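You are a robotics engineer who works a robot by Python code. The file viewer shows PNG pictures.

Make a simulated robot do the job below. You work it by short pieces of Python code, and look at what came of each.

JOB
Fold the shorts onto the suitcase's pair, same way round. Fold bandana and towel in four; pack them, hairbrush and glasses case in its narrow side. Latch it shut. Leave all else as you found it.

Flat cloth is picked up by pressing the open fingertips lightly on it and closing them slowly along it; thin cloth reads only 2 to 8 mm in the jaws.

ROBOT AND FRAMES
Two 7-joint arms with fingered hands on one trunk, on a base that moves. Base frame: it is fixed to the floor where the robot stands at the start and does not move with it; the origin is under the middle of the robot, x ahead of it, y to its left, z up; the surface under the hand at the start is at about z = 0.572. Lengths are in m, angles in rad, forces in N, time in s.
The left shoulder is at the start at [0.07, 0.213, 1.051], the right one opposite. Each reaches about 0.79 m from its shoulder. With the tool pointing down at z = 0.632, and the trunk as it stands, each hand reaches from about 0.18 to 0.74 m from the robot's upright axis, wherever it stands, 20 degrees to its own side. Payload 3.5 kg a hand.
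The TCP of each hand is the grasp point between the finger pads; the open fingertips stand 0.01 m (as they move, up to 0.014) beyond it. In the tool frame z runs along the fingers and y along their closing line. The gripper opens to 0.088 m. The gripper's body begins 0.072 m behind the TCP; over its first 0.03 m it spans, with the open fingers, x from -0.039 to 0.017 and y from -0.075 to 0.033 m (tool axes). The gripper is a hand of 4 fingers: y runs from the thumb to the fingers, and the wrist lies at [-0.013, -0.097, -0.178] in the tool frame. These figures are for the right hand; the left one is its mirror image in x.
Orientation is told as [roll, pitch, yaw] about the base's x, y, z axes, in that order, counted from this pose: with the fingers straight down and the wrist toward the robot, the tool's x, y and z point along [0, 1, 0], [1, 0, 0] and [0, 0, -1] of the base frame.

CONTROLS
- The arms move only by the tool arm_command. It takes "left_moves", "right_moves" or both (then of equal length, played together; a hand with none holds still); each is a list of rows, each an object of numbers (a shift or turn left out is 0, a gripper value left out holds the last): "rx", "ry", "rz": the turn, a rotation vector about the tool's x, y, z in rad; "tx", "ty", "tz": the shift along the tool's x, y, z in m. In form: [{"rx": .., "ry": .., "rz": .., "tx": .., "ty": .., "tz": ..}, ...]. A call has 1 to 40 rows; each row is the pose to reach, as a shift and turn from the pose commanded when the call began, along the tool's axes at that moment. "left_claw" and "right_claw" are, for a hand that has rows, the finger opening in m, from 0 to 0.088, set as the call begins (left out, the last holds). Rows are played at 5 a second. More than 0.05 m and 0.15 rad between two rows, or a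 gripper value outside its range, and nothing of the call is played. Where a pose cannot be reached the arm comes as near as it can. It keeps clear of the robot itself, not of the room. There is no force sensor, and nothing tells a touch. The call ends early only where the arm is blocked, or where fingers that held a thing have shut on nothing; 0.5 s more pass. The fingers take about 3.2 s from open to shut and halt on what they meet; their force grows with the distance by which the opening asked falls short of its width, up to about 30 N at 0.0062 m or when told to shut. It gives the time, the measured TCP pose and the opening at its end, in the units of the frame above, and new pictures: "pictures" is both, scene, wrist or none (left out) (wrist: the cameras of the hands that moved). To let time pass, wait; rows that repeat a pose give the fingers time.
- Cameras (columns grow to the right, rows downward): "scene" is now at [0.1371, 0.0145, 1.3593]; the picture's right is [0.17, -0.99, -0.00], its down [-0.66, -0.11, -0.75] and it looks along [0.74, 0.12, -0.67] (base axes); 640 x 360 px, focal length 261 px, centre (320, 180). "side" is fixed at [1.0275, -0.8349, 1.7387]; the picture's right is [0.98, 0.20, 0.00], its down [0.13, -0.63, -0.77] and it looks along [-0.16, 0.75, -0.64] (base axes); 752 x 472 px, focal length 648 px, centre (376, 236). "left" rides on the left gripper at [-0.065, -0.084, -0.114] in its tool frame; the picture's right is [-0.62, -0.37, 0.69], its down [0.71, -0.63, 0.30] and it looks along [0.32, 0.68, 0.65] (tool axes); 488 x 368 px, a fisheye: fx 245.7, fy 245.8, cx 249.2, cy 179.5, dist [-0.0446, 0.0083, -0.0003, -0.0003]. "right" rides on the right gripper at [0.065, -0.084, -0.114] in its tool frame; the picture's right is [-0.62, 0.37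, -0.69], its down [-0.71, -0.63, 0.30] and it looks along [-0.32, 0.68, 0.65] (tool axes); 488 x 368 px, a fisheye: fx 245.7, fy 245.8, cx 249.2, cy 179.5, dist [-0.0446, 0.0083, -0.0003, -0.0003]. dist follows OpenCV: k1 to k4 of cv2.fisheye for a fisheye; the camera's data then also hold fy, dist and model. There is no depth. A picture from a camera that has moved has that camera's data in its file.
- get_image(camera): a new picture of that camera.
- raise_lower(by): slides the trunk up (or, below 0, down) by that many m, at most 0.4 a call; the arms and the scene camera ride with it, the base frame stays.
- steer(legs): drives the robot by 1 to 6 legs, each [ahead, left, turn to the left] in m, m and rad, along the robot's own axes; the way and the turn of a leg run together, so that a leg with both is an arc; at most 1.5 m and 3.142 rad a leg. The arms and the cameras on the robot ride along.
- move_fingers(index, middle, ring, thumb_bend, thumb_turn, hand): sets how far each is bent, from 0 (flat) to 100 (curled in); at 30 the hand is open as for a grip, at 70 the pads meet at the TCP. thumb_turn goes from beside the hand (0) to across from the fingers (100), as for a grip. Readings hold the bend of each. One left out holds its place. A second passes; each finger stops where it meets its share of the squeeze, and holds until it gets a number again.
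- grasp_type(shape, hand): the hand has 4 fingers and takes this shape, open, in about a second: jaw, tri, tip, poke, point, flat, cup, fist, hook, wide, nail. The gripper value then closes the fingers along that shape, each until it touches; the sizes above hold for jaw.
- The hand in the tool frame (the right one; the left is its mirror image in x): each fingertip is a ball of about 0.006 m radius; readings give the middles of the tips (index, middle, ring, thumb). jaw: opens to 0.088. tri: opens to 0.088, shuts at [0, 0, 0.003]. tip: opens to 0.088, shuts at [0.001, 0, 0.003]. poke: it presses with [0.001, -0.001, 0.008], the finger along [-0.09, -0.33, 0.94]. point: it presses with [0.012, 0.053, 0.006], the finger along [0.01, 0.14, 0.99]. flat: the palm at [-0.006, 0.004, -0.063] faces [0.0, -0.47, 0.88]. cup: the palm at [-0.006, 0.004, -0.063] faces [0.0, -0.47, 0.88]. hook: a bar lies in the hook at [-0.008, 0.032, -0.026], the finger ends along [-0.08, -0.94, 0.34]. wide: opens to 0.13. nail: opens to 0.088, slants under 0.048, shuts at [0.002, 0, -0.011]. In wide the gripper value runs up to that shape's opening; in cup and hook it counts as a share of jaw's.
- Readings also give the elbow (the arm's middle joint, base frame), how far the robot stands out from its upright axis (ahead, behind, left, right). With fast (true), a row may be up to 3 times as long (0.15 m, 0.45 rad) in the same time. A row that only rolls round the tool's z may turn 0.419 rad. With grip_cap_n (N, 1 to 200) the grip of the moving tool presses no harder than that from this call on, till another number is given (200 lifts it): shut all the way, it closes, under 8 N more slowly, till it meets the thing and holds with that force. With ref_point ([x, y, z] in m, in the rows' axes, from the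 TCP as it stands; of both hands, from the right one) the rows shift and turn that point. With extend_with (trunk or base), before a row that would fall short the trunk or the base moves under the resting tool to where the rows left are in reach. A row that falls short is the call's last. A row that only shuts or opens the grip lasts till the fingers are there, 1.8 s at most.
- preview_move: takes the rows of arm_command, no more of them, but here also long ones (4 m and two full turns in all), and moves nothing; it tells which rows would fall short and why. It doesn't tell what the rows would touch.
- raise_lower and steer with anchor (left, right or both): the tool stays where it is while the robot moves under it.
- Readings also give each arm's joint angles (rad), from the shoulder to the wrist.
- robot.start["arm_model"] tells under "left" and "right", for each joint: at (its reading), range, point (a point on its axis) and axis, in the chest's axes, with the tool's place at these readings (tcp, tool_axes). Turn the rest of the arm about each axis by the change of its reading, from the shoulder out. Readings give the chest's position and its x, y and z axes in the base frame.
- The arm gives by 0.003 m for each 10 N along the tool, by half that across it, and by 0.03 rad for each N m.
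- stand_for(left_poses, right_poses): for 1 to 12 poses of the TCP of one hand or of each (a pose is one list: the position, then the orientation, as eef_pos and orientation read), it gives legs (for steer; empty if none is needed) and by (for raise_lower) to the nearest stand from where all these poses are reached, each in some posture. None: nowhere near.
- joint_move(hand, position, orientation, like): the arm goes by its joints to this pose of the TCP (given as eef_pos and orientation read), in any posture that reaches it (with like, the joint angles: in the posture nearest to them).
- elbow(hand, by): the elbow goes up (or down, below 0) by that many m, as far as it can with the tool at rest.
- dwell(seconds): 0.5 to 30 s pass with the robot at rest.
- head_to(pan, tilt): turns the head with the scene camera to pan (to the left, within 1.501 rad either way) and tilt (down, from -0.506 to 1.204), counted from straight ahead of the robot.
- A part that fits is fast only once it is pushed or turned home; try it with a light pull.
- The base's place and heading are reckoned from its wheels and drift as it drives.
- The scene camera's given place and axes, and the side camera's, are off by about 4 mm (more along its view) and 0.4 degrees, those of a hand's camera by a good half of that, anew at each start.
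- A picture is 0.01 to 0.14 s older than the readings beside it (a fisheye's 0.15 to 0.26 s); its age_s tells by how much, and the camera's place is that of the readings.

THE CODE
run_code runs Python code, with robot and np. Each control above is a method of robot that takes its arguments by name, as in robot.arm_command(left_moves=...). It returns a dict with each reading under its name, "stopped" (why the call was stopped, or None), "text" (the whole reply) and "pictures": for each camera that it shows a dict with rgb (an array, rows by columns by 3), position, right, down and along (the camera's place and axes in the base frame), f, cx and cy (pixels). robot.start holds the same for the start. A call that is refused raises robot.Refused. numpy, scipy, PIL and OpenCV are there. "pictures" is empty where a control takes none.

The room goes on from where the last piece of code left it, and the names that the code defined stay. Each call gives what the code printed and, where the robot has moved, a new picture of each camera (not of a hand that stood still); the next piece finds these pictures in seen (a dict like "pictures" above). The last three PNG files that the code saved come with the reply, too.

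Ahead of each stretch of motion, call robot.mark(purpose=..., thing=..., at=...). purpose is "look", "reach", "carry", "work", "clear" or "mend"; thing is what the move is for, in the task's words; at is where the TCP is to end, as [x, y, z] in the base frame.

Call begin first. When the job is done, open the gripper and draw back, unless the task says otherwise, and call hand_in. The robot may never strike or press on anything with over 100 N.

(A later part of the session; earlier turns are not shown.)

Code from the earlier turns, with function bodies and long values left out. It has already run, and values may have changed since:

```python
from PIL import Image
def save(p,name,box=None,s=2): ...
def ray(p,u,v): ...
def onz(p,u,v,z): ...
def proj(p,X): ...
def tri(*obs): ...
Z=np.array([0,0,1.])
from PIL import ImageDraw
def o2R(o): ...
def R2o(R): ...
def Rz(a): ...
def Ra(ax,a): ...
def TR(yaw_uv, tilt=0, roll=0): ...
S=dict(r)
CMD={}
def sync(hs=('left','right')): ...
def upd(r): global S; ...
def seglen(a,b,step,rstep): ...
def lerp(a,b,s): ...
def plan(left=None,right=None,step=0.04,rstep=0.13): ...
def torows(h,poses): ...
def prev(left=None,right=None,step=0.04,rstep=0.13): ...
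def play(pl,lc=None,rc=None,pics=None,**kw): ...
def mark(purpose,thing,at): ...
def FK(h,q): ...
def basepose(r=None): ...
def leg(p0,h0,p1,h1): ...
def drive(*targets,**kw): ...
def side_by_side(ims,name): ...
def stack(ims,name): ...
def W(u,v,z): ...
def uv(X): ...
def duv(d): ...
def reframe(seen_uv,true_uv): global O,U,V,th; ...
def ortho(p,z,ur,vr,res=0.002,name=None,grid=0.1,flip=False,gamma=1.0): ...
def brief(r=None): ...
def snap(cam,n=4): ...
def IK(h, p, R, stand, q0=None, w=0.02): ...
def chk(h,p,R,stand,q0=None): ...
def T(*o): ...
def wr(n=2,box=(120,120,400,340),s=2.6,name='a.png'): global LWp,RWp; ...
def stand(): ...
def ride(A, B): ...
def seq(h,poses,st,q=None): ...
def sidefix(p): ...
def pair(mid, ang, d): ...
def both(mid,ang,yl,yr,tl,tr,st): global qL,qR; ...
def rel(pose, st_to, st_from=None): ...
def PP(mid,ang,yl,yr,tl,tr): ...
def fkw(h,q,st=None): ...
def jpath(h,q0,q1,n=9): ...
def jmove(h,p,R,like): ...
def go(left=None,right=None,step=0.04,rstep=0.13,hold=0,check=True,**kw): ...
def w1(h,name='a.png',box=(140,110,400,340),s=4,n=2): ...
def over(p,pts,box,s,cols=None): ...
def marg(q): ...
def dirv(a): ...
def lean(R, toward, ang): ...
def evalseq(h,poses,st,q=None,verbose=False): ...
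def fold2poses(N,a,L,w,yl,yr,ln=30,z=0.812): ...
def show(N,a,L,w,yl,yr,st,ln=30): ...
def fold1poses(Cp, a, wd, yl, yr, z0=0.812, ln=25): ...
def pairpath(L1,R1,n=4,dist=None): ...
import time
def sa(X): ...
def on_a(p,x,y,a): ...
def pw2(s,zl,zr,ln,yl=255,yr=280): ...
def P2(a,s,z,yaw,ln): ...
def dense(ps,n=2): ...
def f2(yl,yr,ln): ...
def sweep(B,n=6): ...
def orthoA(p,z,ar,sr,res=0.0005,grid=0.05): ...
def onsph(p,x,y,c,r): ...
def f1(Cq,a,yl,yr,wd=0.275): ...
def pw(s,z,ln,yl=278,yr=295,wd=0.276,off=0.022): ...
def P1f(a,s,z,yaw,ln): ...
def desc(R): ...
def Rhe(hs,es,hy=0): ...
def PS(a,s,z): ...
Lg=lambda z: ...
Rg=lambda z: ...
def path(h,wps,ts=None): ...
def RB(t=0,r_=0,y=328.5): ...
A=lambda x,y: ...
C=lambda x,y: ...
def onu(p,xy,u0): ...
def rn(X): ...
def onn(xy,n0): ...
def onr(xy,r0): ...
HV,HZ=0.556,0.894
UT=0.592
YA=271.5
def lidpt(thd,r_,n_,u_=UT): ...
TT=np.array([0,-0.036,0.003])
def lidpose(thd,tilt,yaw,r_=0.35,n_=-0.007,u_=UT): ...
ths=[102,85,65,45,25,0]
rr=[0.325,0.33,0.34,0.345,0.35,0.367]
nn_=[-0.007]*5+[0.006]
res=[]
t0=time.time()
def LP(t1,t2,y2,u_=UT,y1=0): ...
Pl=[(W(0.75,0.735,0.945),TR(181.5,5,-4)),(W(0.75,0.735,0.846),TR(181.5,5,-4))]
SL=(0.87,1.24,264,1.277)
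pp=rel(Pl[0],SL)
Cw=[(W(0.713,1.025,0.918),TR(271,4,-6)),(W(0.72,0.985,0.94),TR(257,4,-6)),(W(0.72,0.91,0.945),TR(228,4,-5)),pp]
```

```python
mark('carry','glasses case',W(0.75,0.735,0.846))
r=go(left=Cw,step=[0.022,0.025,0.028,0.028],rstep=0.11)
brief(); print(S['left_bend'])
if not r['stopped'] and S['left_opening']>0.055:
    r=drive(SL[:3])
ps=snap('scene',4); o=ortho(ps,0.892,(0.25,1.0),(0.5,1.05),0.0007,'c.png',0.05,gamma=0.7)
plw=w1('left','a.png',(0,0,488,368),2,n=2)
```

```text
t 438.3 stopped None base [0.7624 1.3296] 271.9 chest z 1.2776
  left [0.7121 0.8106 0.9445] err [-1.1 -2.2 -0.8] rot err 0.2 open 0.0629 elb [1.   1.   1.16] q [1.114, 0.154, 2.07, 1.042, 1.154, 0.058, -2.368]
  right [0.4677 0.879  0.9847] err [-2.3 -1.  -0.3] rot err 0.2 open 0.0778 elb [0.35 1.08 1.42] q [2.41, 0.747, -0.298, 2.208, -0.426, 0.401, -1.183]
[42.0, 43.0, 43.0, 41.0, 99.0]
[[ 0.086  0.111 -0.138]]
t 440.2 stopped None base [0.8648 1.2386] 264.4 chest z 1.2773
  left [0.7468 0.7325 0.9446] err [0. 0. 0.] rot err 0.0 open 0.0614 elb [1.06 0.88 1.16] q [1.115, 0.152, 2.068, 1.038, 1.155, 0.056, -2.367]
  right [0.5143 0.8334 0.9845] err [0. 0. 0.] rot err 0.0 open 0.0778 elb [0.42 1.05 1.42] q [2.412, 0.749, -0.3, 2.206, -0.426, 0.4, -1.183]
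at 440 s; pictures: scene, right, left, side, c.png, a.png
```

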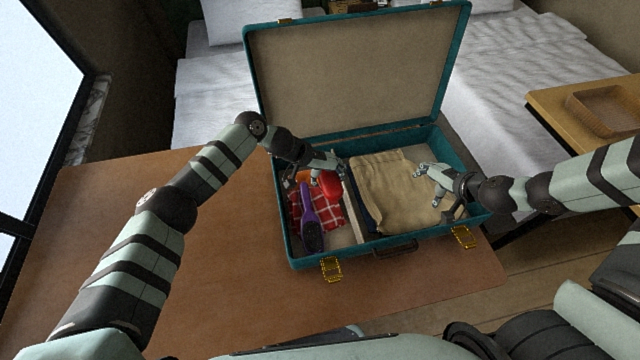

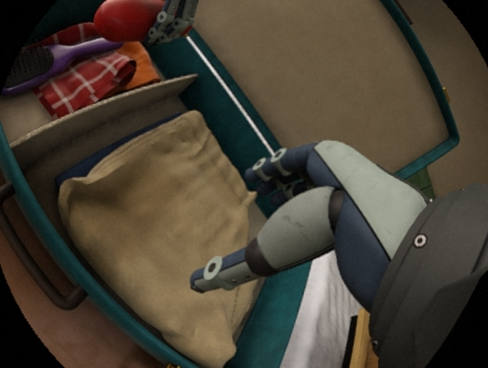

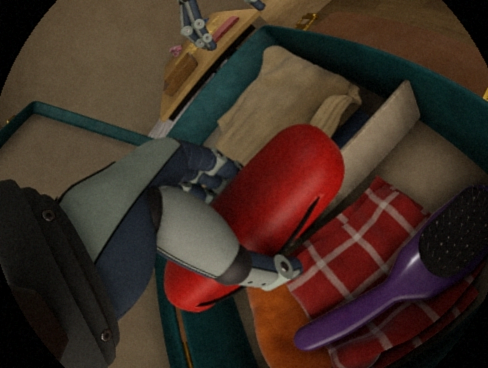

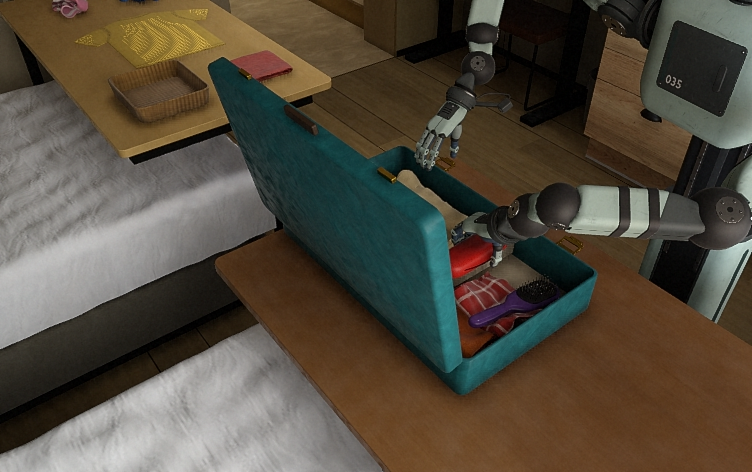

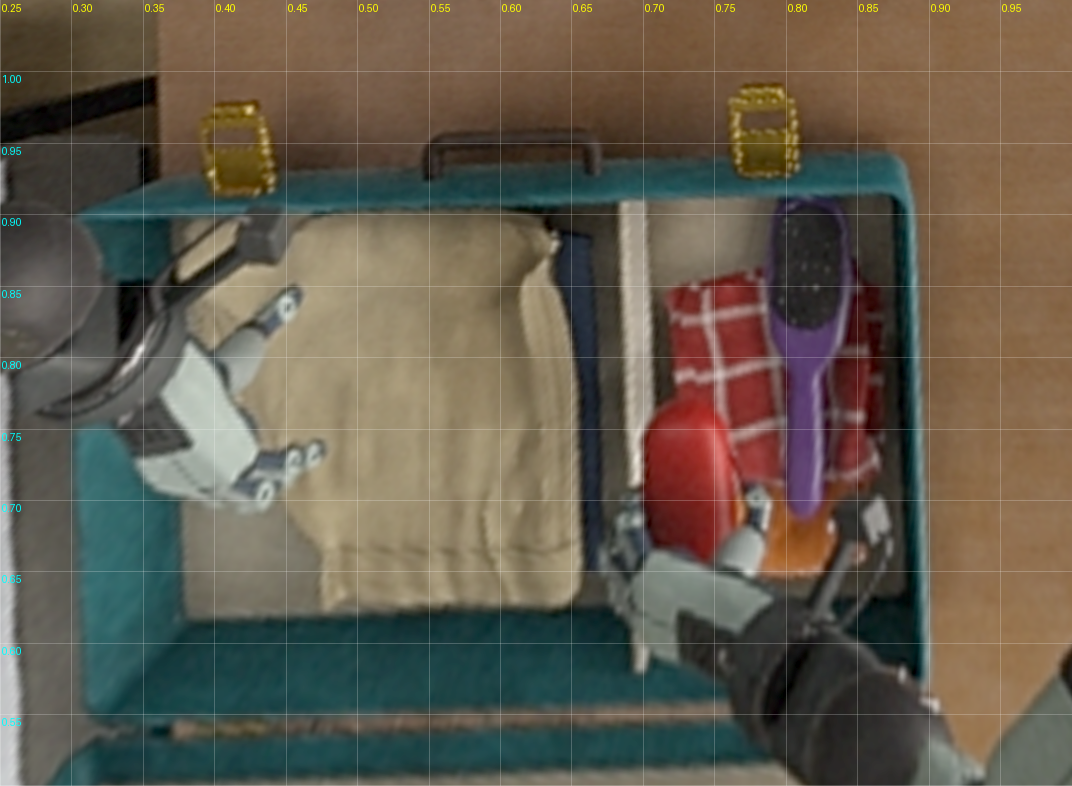

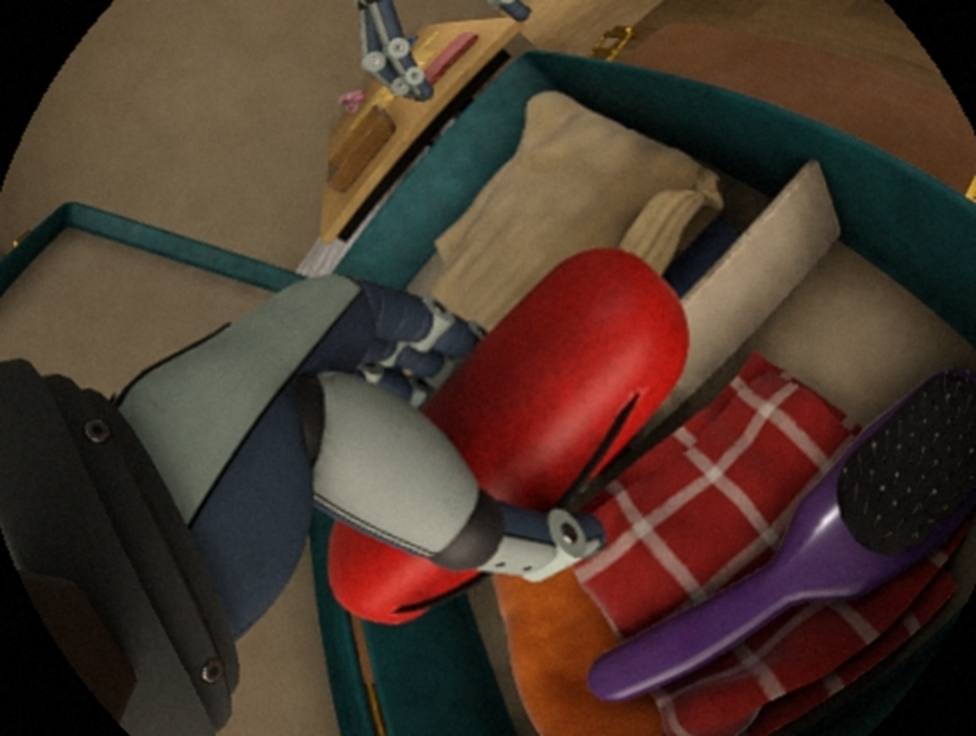

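```python
print('divider top',[uv(onz(plw,*q,0.868)).round(4) for q in [(407,81),(370,120),(343,149)]])
print('divider foot',[uv(onz(plw,*q,0.803)).round(4) for q in [(419,116),(372,171),(338,205)]])
s_end=proj(ps,np.array([W(0.812,0.688,0.892)]))[0]
print('handle end',T((plw,297,341),(ps,*s_end)))
o=ortho(plw,0.836,(0.66,0.9),(0.58,0.92),0.0004,'a.png',0.02,gamma=0.7)
o=ortho(ps,0.836,(0.66,0.9),(0.58,0.92),0.0004,'b.png',0.02,gamma=0.7)
```

```text
divider top [array([0.6848, 0.9089, 0.868 ]), array([0.6844, 0.8465, 0.868 ]), array([0.6859, 0.8057, 0.868 ])]
divider foot [array([0.6826, 0.9119, 0.803 ]), array([0.6873, 0.8172, 0.803 ]), array([0.6893, 0.7599, 0.803 ])]
Traceback (most recent call last):
  File "code206", line 4, in <module>
    print('handle end',T((plw,297,341),(ps,*s_end)))
                                       ^^^^^^^^^^^
TypeError: Value after * must be an iterable, not numpy.float64
at 440 s; pictures: none, as the robot has not moved
```

```python
s_end=np.array(proj(ps,np.array([W(0.812,0.688,0.892)]))).reshape(-1)
print('handle end',T((plw,297,341),(ps,*s_end)))
o=ortho(plw,0.836,(0.66,0.9),(0.58,0.92),0.0004,'a.png',0.02,gamma=0.7)
o=ortho(ps,0.836,(0.66,0.9),(0.58,0.92),0.0004,'b.png',0.02,gamma=0.7)
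```

```text
handle end (array([0.8108, 0.6696, 0.8599]), array([0.0017, 0.0017]))
at 440 s; pictures: a.png, b.png
```

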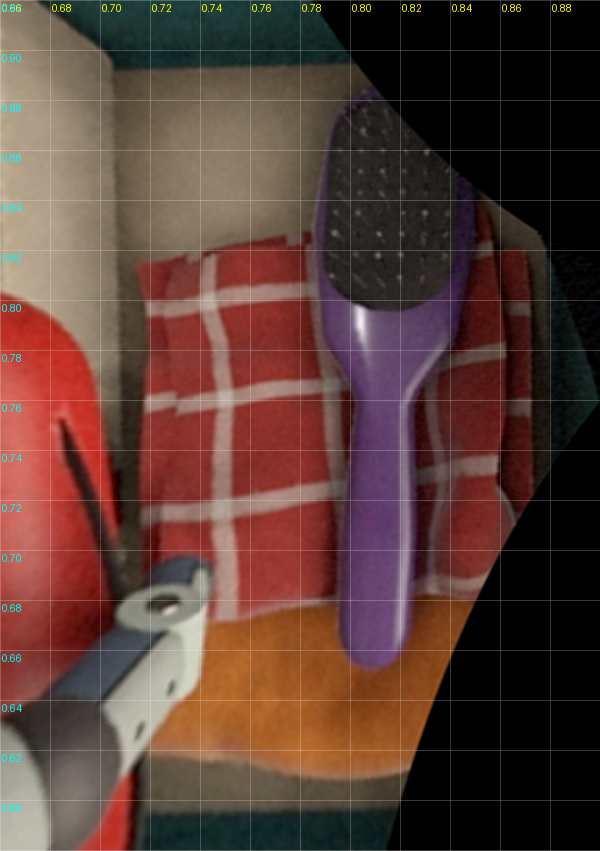

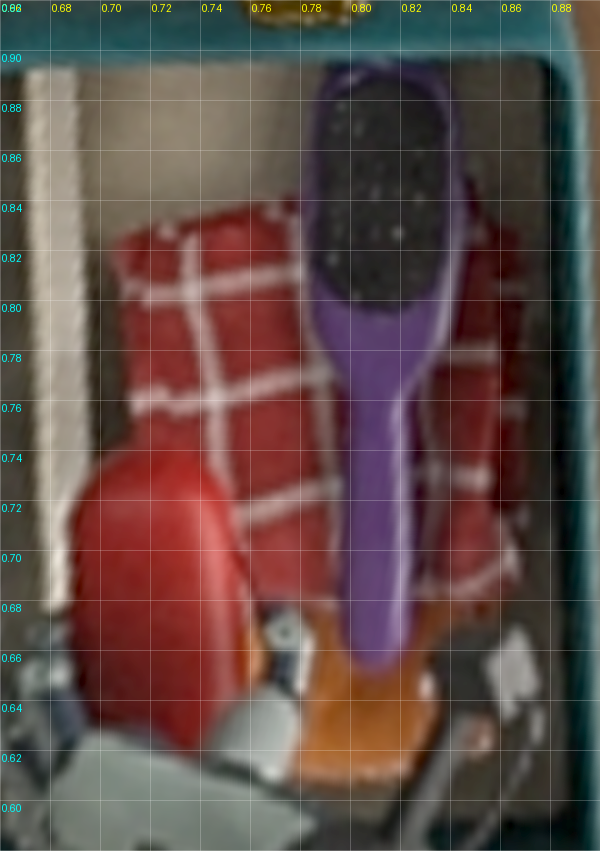

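```python
r=go(left=[(W(0.745,0.748,0.905),TR(182,4,-4)),(W(0.745,0.752,0.87),TR(182,4,-3)),(W(0.745,0.752,0.848),TR(182,4,-2))],step=[0.022,0.018,0.008])
brief(); print(S['left_bend'])
plw=w1('left','a.png',(0,0,488,368),2,n=2)
pr=snap('right',3); save(pr,'b.png',(0,0,260,190),4)
```

```text
t 442.0 stopped None base [0.8648 1.2386] 264.4 chest z 1.2776
  left [0.7447 0.7517 0.8487] err [-0.3 -0.3  0.7] rot err 0.3 open 0.0614 elb [1.05 0.9  1.12] q [0.962, 0.127, 1.963, 0.951, 0.944, 0.068, -2.524]
  right [0.5141 0.8334 0.9846] err [-0.1  0.   0.1] rot err 0.1 open 0.0778 elb [0.42 1.05 1.42] q [2.41, 0.747, -0.298, 2.206, -0.426, 0.4, -1.182]
[42.0, 43.0, 43.0, 42.0, 100.0]
at 442 s; pictures: scene, left, side, a.png, b.png
```

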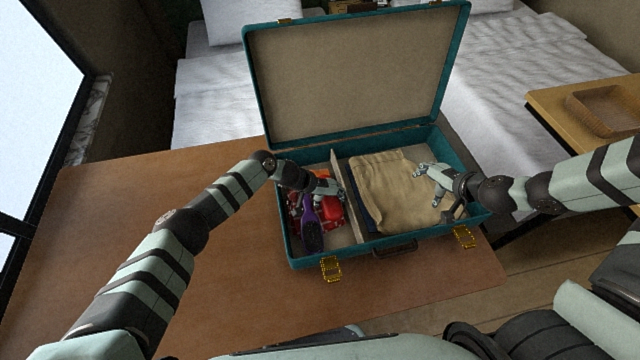

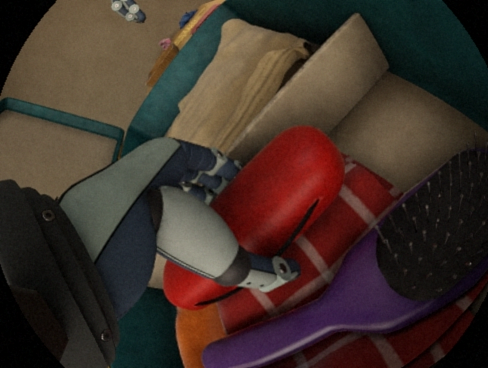

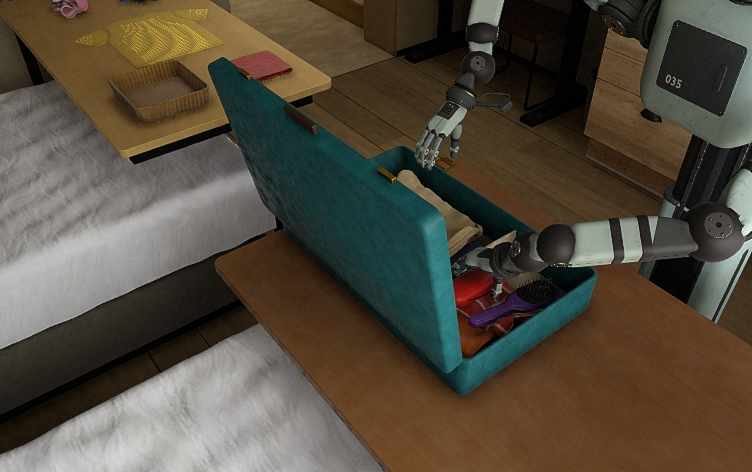

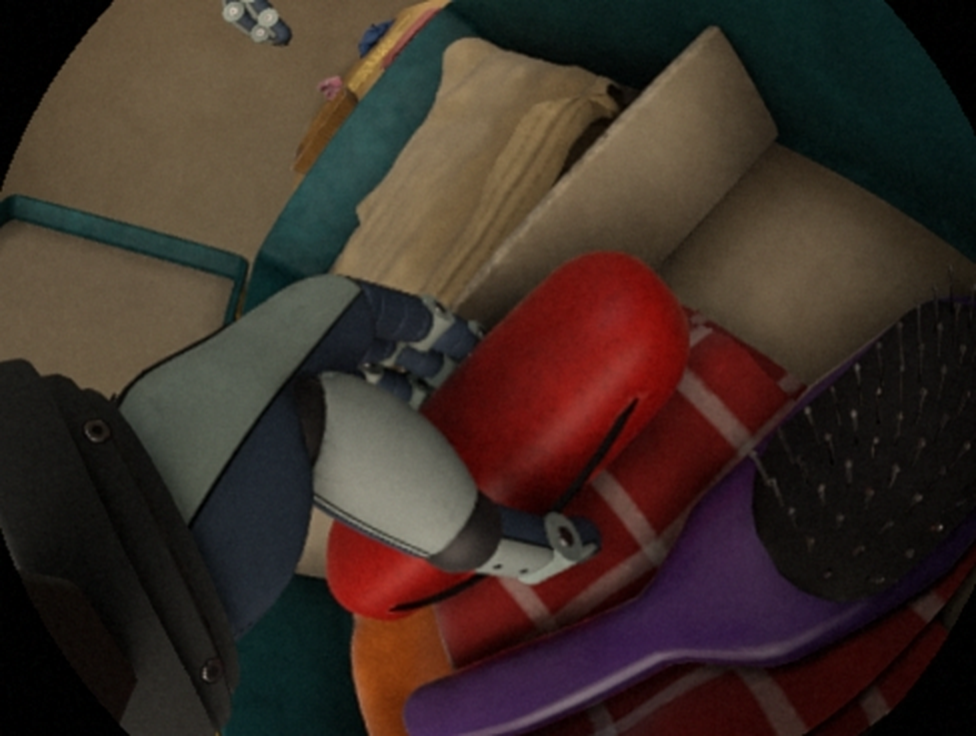

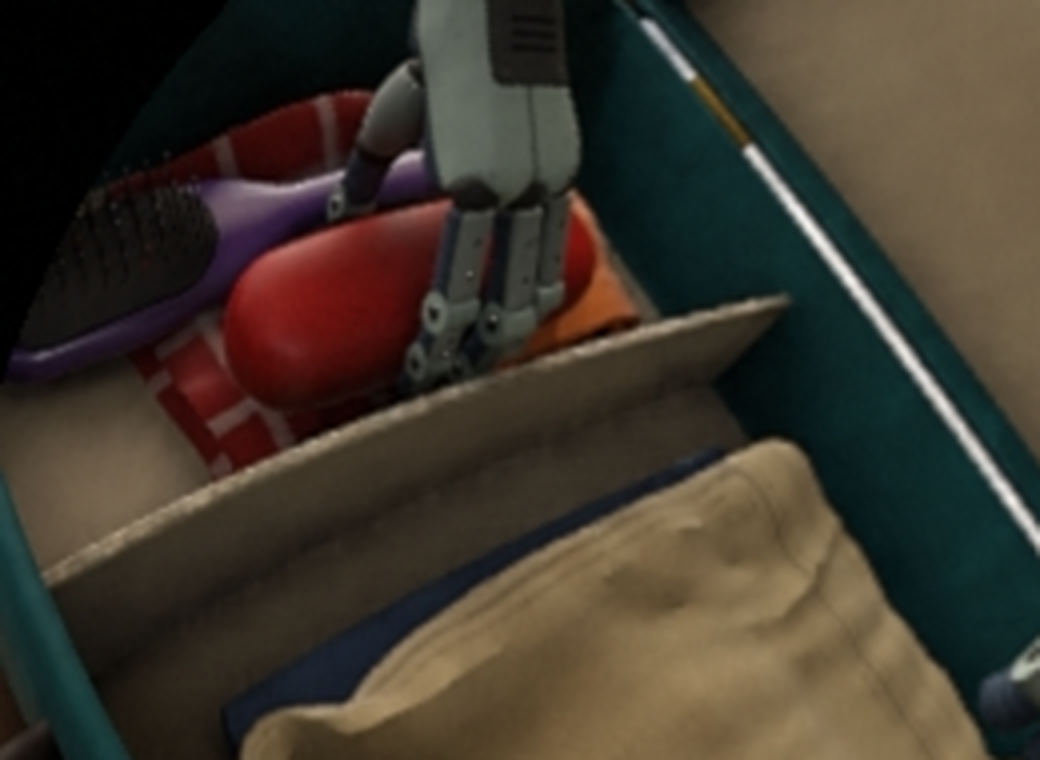

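```python
r=go(left=[(W(0.746,0.752,0.844),TR(182,4,-2))],step=0.007)
mark('clear','glasses case',W(0.76,0.755,0.93))
r=go(left=[CMD['left']],lc=0.075,hold=2)
brief()
r=go(left=[(W(0.746,0.752,0.875),TR(182,4,-2)),(W(0.755,0.755,0.93),TR(184,4,-2))],step=[0.011,0.028])
brief()
plw=w1('left','a.png',(0,0,488,368),2,n=2)
pr=snap('right',3); save(pr,'b.png',(0,0,260,190),4)
```

```text
t 444.3 stopped None base [0.8648 1.2386] 264.4 chest z 1.2776
  left [0.7462 0.7518 0.8448] err [ 0.2 -0.2  0.8] rot err 0.3 open 0.0722 elb [1.05 0.9  1.12] q [0.958, 0.127, 1.958, 0.944, 0.937, 0.063, -2.531]
  right [0.5143 0.8334 0.9846] err [0.1 0.1 0.1] rot err 0.1 open 0.0778 elb [0.42 1.05 1.42] q [2.41, 0.747, -0.298, 2.206, -0.426, 0.4, -1.182]
t 445.8 stopped None base [0.8648 1.2386] 264.4 chest z 1.278
  left [0.7549 0.7547 0.9311] err [-0.1 -0.3  1.1] rot err 0.3 open 0.0728 elb [1.09 0.89 1.14] q [1.016, 0.234, 2.082, 1.267, 1.112, 0.187, -2.279]
  right [0.5142 0.8337 0.9847] err [-0.1  0.4  0.2] rot err 0.1 open 0.0778 elb [0.42 1.05 1.42] q [2.409, 0.749, -0.297, 2.204, -0.426, 0.4, -1.183]
at 446 s; pictures: scene, left, side, a.png, b.png
```

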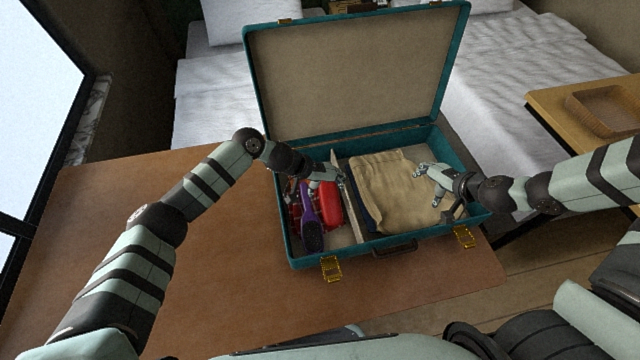

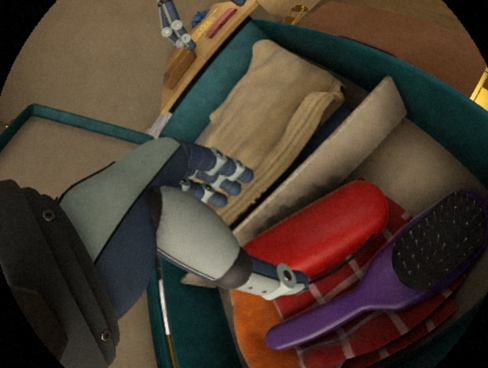

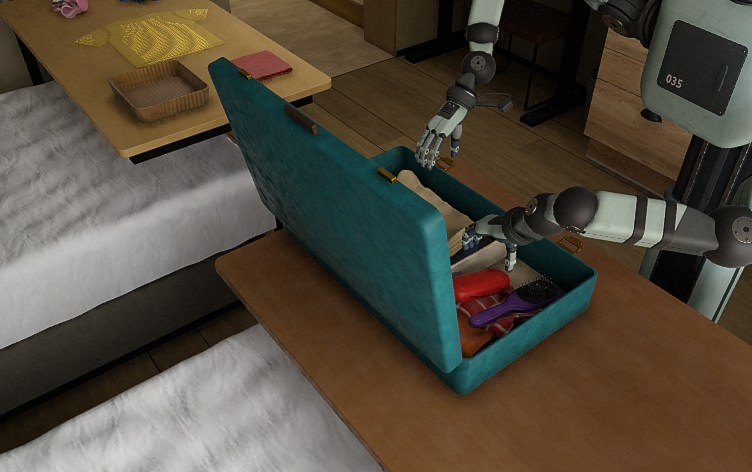

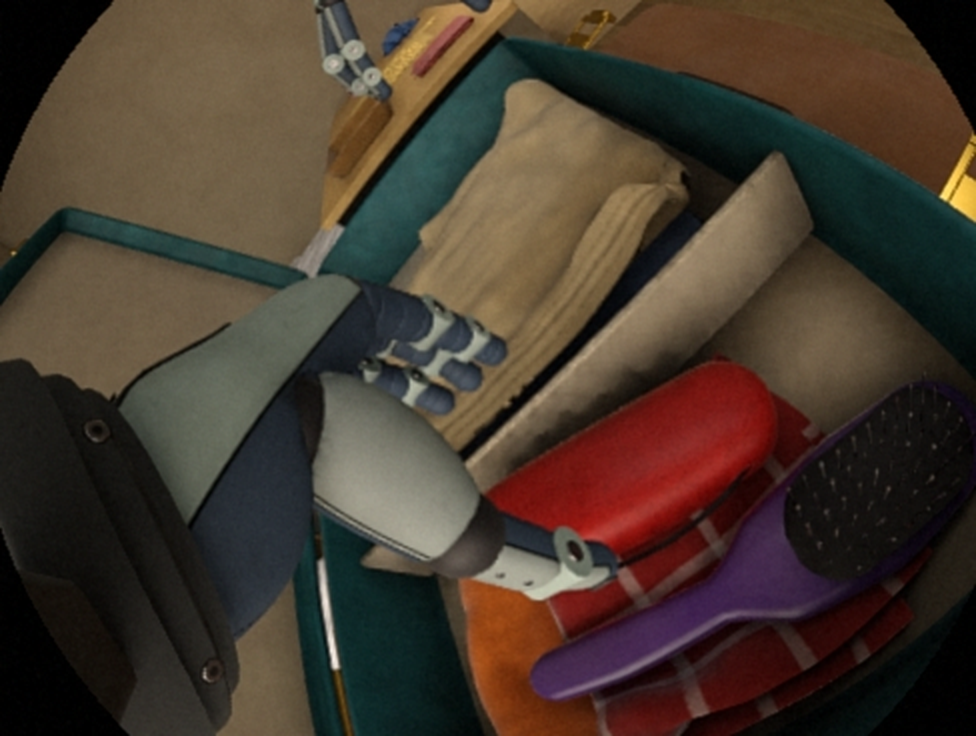

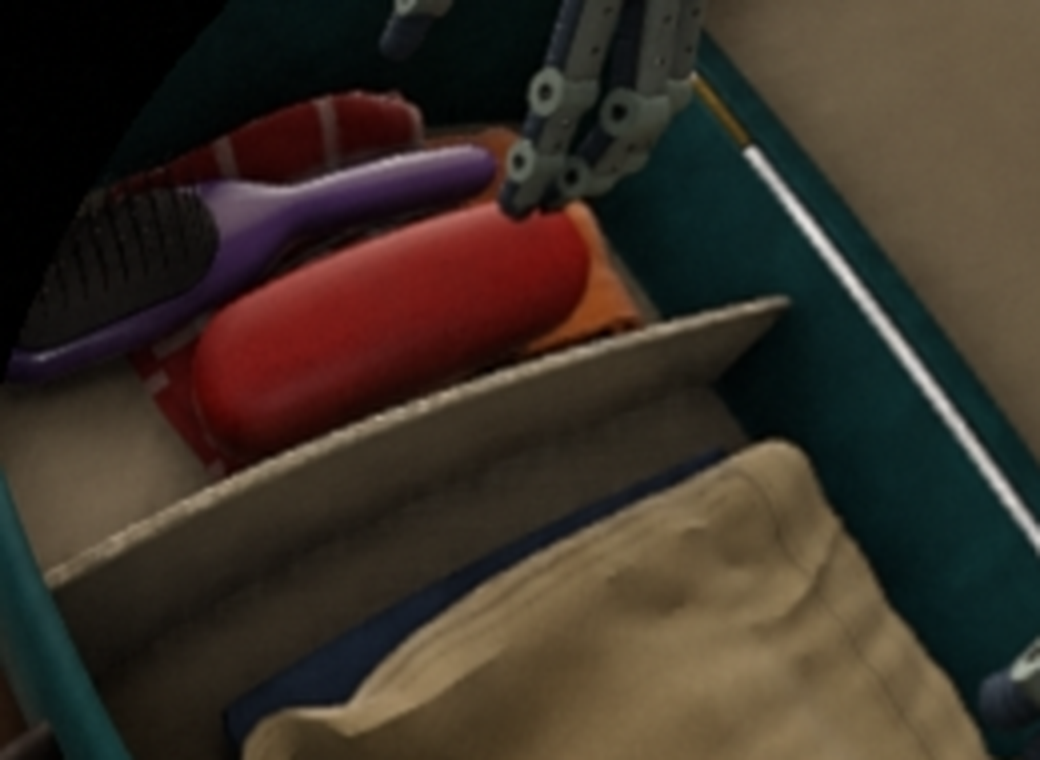

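```python
ps=snap('scene',6); pr=snap('right',4)
FR=dict(du=0.017,dv=-0.008,a=1.5,dz=0.0)
def SP(u_,v_,z_,F=None):
    F=F or FR; a=np.radians(F['a']); x,y=u_-0.58,v_-0.74
    return W(0.58+F['du']+x*np.cos(a)-y*np.sin(a),0.74+F['dv']+x*np.sin(a)+y*np.cos(a),z_+F['dz'])
def LPt(u_,thd,r_,n_,F=None):
    a=np.radians(thd); return SP(u_,0.5573+r_*np.cos(a)-n_*np.sin(a),0.894+r_*np.sin(a)+n_*np.cos(a),F)
def lines(thd):
    L=[]
    def seg(f,a,b,n=12): L.append([f(*(np.array(a)+(np.array(b)-np.array(a))*t)) for t in np.linspace(0,1,n)])
    c=[(0.285,0.564,0.892),(0.8755,0.564,0.892),(0.8755,0.921,0.892),(0.285,0.921,0.892)]
    for i in range(4): seg(SP,c[i],c[(i+1)%4])
    g=lambda u_,r_,n_:LPt(u_,thd,r_,n_)
    c=[(0.285,0.005,0),(0.8755,0.005,0),(0.8755,0.359,0),(0.285,0.359,0)]
    for i in range(4): seg(g,c[i],c[(i+1)%4])
    for (ua,ub,r1,n1) in [(0.538,0.616,0.3735,0.012),(0.753,0.785,0.366,0.0015),(0.372,0.404,0.366,0.0015)]:
        c=[(ua,0.359,n1),(ua,r1,n1),(ub,r1,n1),(ub,0.359,n1)]
        for i in range(3): seg(g,c[i],c[i+1],3)
    return L
def overl(p,thd,box,s,name,gam=0.7):
    im=Image.fromarray((255*(p['rgb']/255.)**gam).astype('u1')).crop(box); im=im.resize((int(im.width*s),int(im.height*s)),Image.LANCZOS); d=ImageDraw.Draw(im)
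    for l in lines(thd):
        px=np.array(proj(p,np.array(l))).reshape(-1,2); d.line([((x+0.5-box[0])*s,(y+0.5-box[1])*s) for x,y in px],fill=(255,255,0),width=1)
    im.save(name)
overl(ps,102,(230,0,510,290),4,'a.png'); overl(pr,102,(0,0,488,368),2.6,'b.png')
```

```text
at 446 s; pictures: a.png, b.png
```

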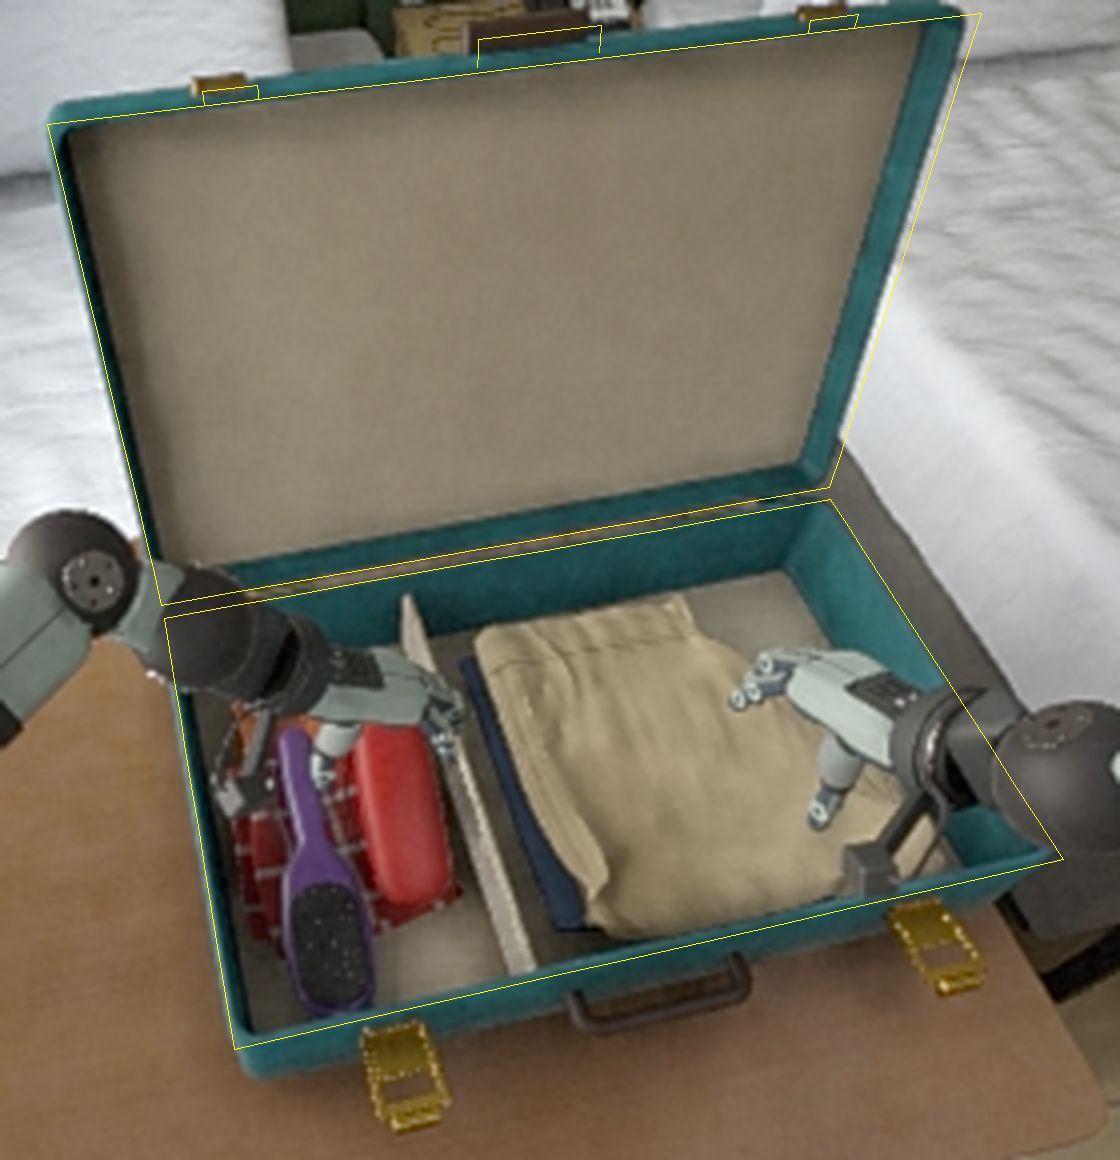

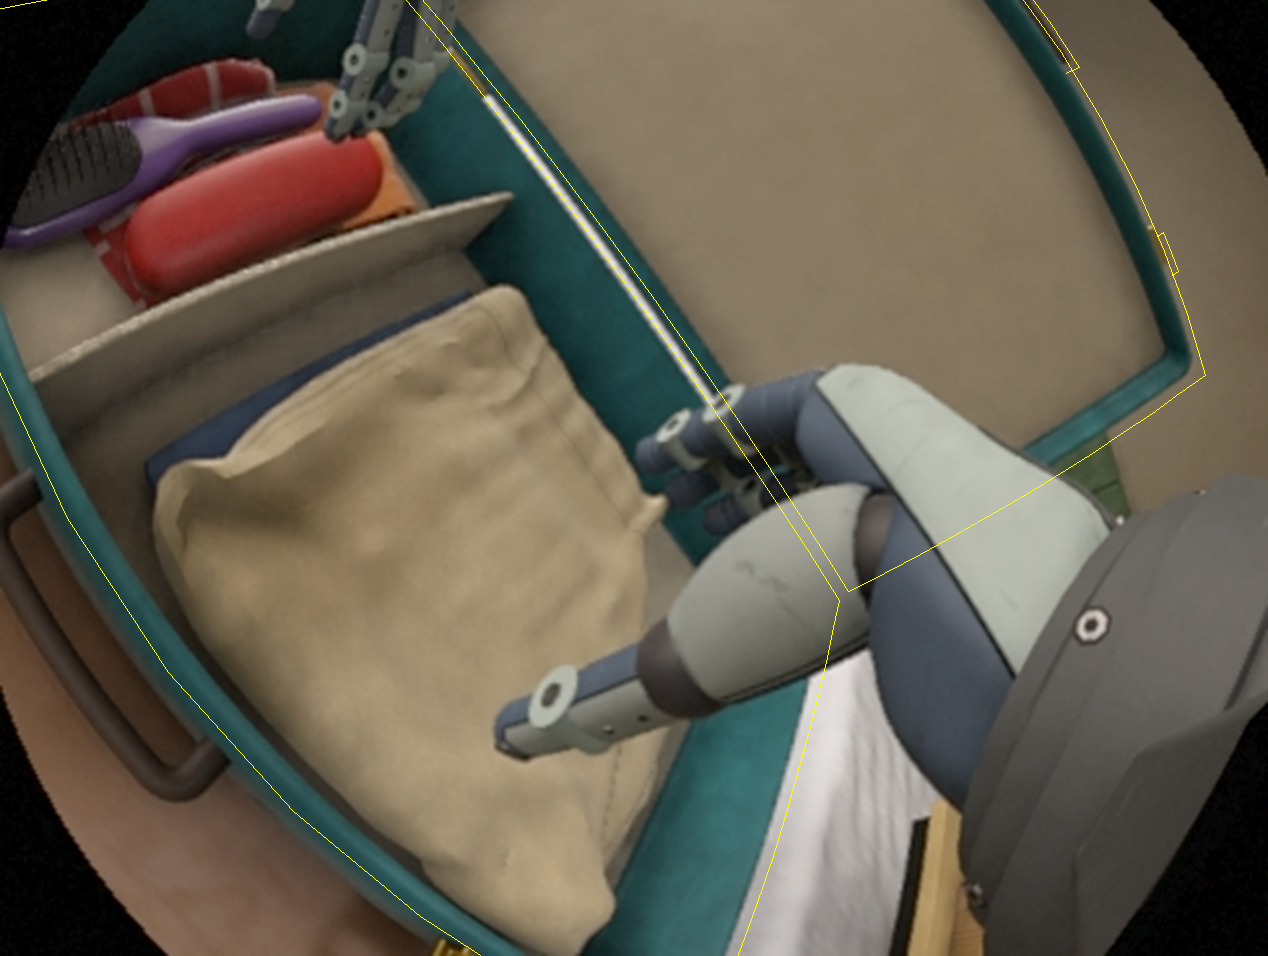

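```python
print(T((ps,430,3),(pr,442.3,87.7)),T((ps,376.8,3.6),(pr,411.5,24.2)))
print('model',uv(LPt(0.404,104,0.366,0.0015)),uv(LPt(0.538,104,0.3735,0.012)))
def cage(thd,tilt,yaw,rc,nc=0.0165,u_=0.581): return (LPt(u_,thd,rc,nc),TR(yaw,tilt))
E0=cage(104,18,272,0.378); E1=cage(104,18,272,0.33)
Rw=[(W(0.54,0.77,1.09),TR(283,14)),(W(0.58,0.65,1.215),TR(276,18)),(W(0.60,0.52,1.265),TR(272,18))]
arc=[cage(92,12,274,0.338),cage(80,10,278,0.343),cage(65,19,284,0.343),cage(50,26,290,0.343),cage(35,33,296,0.34),cage(20,38,301,0.335),cage(5,42,306,0.33)]
print(uv(E0[0]),uv(E1[0]))
evalseq('right',Rw+[E0,E1]+arc,stand(),q=np.array(S['right_joint angles']),verbose=True)
_=prev(None,Rw+[E0,E1]+arc,step=0.05)
Lw=[(W(0.83,0.77,0.965),TR(192,6,-2)),(W(0.93,0.81,0.975),TR(205,10,0)),(W(1.0,0.87,0.975),TR(220,15,0))]
_=prev(Lw,None)
```

```text
(array([0.4288, 0.453 , 1.2485]), array([0.0022, 0.0022])) (array([0.5665, 0.4461, 1.2566]), array([0.0004, 0.0004]))
model [0.4282 0.4548 1.2488] [0.5625 0.4463 1.2535]
[0.6056 0.442  1.2568] [0.6053 0.4536 1.2102]
right [0.54 0.77 1.09] err 0.000 0.00 [ 2.65  0.58 -0.23  2.18 -0.32  0.26 -0.94] [0.46 1.06 1.48]
right [0.58  0.65  1.215] err 0.000 0.00 [ 2.67  0.31  0.06  1.81 -0.05  0.05 -0.42] [0.54 1.04 1.52]
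right [0.6   0.52  1.265] err 0.000 0.00 [ 2.32  0.12  0.18  1.06  0.04 -0.33 -0.24] [0.59 0.96 1.46]
right [0.606 0.442 1.257] err 0.012 0.05 [ 1.85  0.01  0.15  0.2   0.   -0.66 -0.18] [0.62 0.9  1.33]
right [0.605 0.454 1.21 ] err 0.000 0.00 [ 1.79  0.02  0.16  0.2  -0.   -0.64 -0.19] [0.62 0.89 1.31]
right [0.604 0.521 1.231] err 0.000 0.00 [ 2.24  0.09  0.13  0.97 -0.01 -0.44 -0.22] [0.6  0.94 1.44]
right [0.602 0.593 1.235] err 0.000 0.00 [ 2.5   0.16  0.09  1.39 -0.06 -0.32 -0.29] [0.58 0.99 1.49]
right [0.599 0.679 1.212] err 0.000 0.00 [ 2.73  0.32 -0.01  1.93 -0.21  0.07 -0.54] [0.54 1.06 1.52]
right [0.597 0.757 1.167] err 0.000 0.00 [ 2.8   0.57 -0.19  2.27 -0.43  0.28 -0.99] [0.47 1.09 1.5 ]
right [0.596 0.818 1.103] err 0.000 0.00 [ 2.7   0.95 -0.39  2.4  -0.69  0.25 -1.64] [0.39 1.12 1.41]
right [0.595 0.858 1.024] err 0.000 0.00 [ 2.42  1.34 -0.34  2.29 -0.72  0.01 -2.04] [0.35 1.16 1.3 ]
right [0.594 0.877 0.939] err 0.000 0.00 [ 2.71  1.83 -0.52  2.02 -0.36 -0.31 -2.29] [0.37 1.23 1.19]
right hand would fall short: row 12, 13 (row 12: the arm is stretched; short by 0.025 m and 0.0 rad; another posture of the arm reaches the last pose; with extend_with the robot looks for a place from which the rows are in reach)
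right fingertips at the last pose, as now bent (base frame): [[0.983, 0.223, 0.967], [0.969, 0.224, 0.966], [0.956, 0.228, 0.97], [0.987, 0.289, 0.908]]
every row is in reach
left fingertips at the last pose, as now bent (base frame): [[1.229, -0.019, 0.983], [1.227, -0.033, 0.984], [1.227, -0.047, 0.986], [1.313, -0.029, 0.962]]
at 446 s; pictures: scene, side
```

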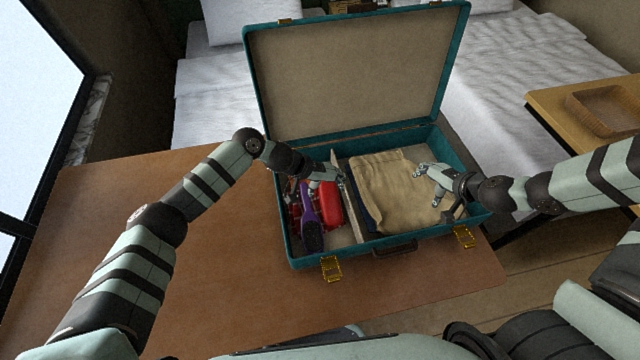

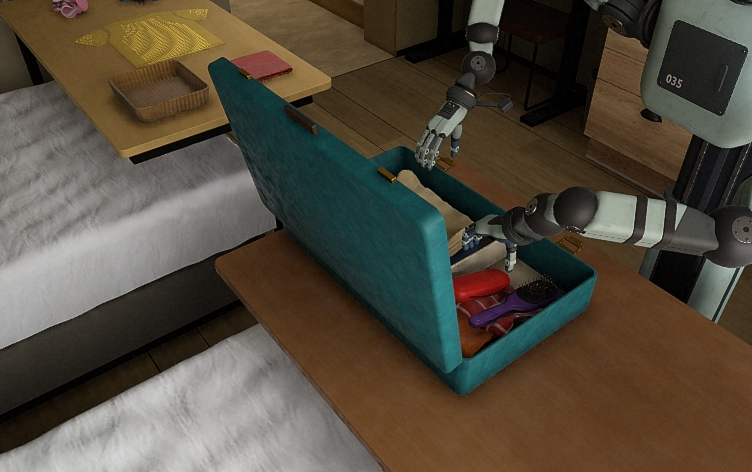

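```python
def ftp(thd,tilt,yaw,r_,n_,o_,u_=0.581):
    R=TR(yaw,tilt); return (LPt(u_,thd,r_,n_)-R@np.array([0,o_/2+0.006,0.003]),R)
def thp(thd,tilt,yaw,r_,n_,o_,u_=0.581):
    R=TR(yaw,tilt); return (LPt(u_,thd,r_,n_)-R@np.array([0,-o_/2-0.0065,0.003]),R)
Ep=ftp(104,32,272,0.388,-0.035,0.055); E0=ftp(104,34,272,0.386,0.033,0.055); E1=ftp(104,31,272,0.3655,0.032,0.055)
Rw=[(W(0.54,0.77,1.085),TR(283,17)),(W(0.58,0.65,1.20),TR(276,26)),Ep]
print([uv(x[0]).round(3) for x in (Ep,E0,E1)])
evalseq('right',Rw+[E0,E1],stand(),q=np.array(S['right_joint angles']),verbose=True)
t=robot.preview_move(right_moves=torows('right',plan(None,Rw+[E0,E1],0.05,0.14)['right']))['text']; print(t[:200])
if 'fall short' not in t:
    mark('reach','suitcase lid',E1[0])
    r=go(left=Lw,right=Rw,step=0.042,rc=0.055)
    brief()
    ps=snap('scene',4); pr=snap('right',4)
    overl(ps,104,(230,0,510,290),3.5,'a.png'); overl(pr,104,(0,0,488,368),2.6,'b.png')
```

```text
[array([0.603, 0.519, 1.264]), array([0.605, 0.453, 1.244]), array([0.605, 0.46 , 1.226])]
right [0.54  0.77  1.085] err 0.000 0.00 [ 2.63  0.64 -0.24  2.19 -0.37  0.31 -1.02] [0.45 1.07 1.47]
right [0.58 0.65 1.2 ] err 0.000 0.00 [ 2.63  0.39  0.07  1.91 -0.11  0.29 -0.52] [0.52 1.04 1.5 ]
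right [0.603 0.519 1.264] err 0.000 0.00 [ 2.38  0.2   0.23  1.32  0.02  0.1  -0.32] [0.57 0.97 1.47]
right [0.605 0.453 1.244] err 0.000 0.00 [ 2.09  0.13  0.26  0.86 -0.01 -0.03 -0.3 ] [0.59 0.92 1.4 ]
right [0.605 0.46  1.226] err 0.000 0.00 [ 2.09  0.13  0.25  0.89  0.   -0.05 -0.3 ] [0.59 0.92 1.4 ]
every row is in reach
right fingertips at the last pose, as now bent (base frame): [[0.68, -0.083, 1.247], [0.669, -0.074, 1.246], [0.66, -0.063, 1.25], [0.727, -0.022, 1.201]]
t 449.1 stopped None base [0.8648 1.2386] 264.4 chest z 1.278
  left [1.0008 0.8705 0.9756] err [0.8 0.5 0.6] rot err 0.3 open 0.0728 elb [1.36 1.08 1.24] q [0.51, 1.475, 2.016, 2.456, 0.209, 0.377, -1.957]
  right [0.6053 0.5195 1.2653] err [2.  0.  1.6] rot err 0.3 open 0.0542 elb [0.58 0.98 1.47] q [2.384, 0.176, 0.201, 1.304, -0.005, 0.086, -0.286]
at 449 s; pictures: scene, right, left, side, a.png, b.png
```

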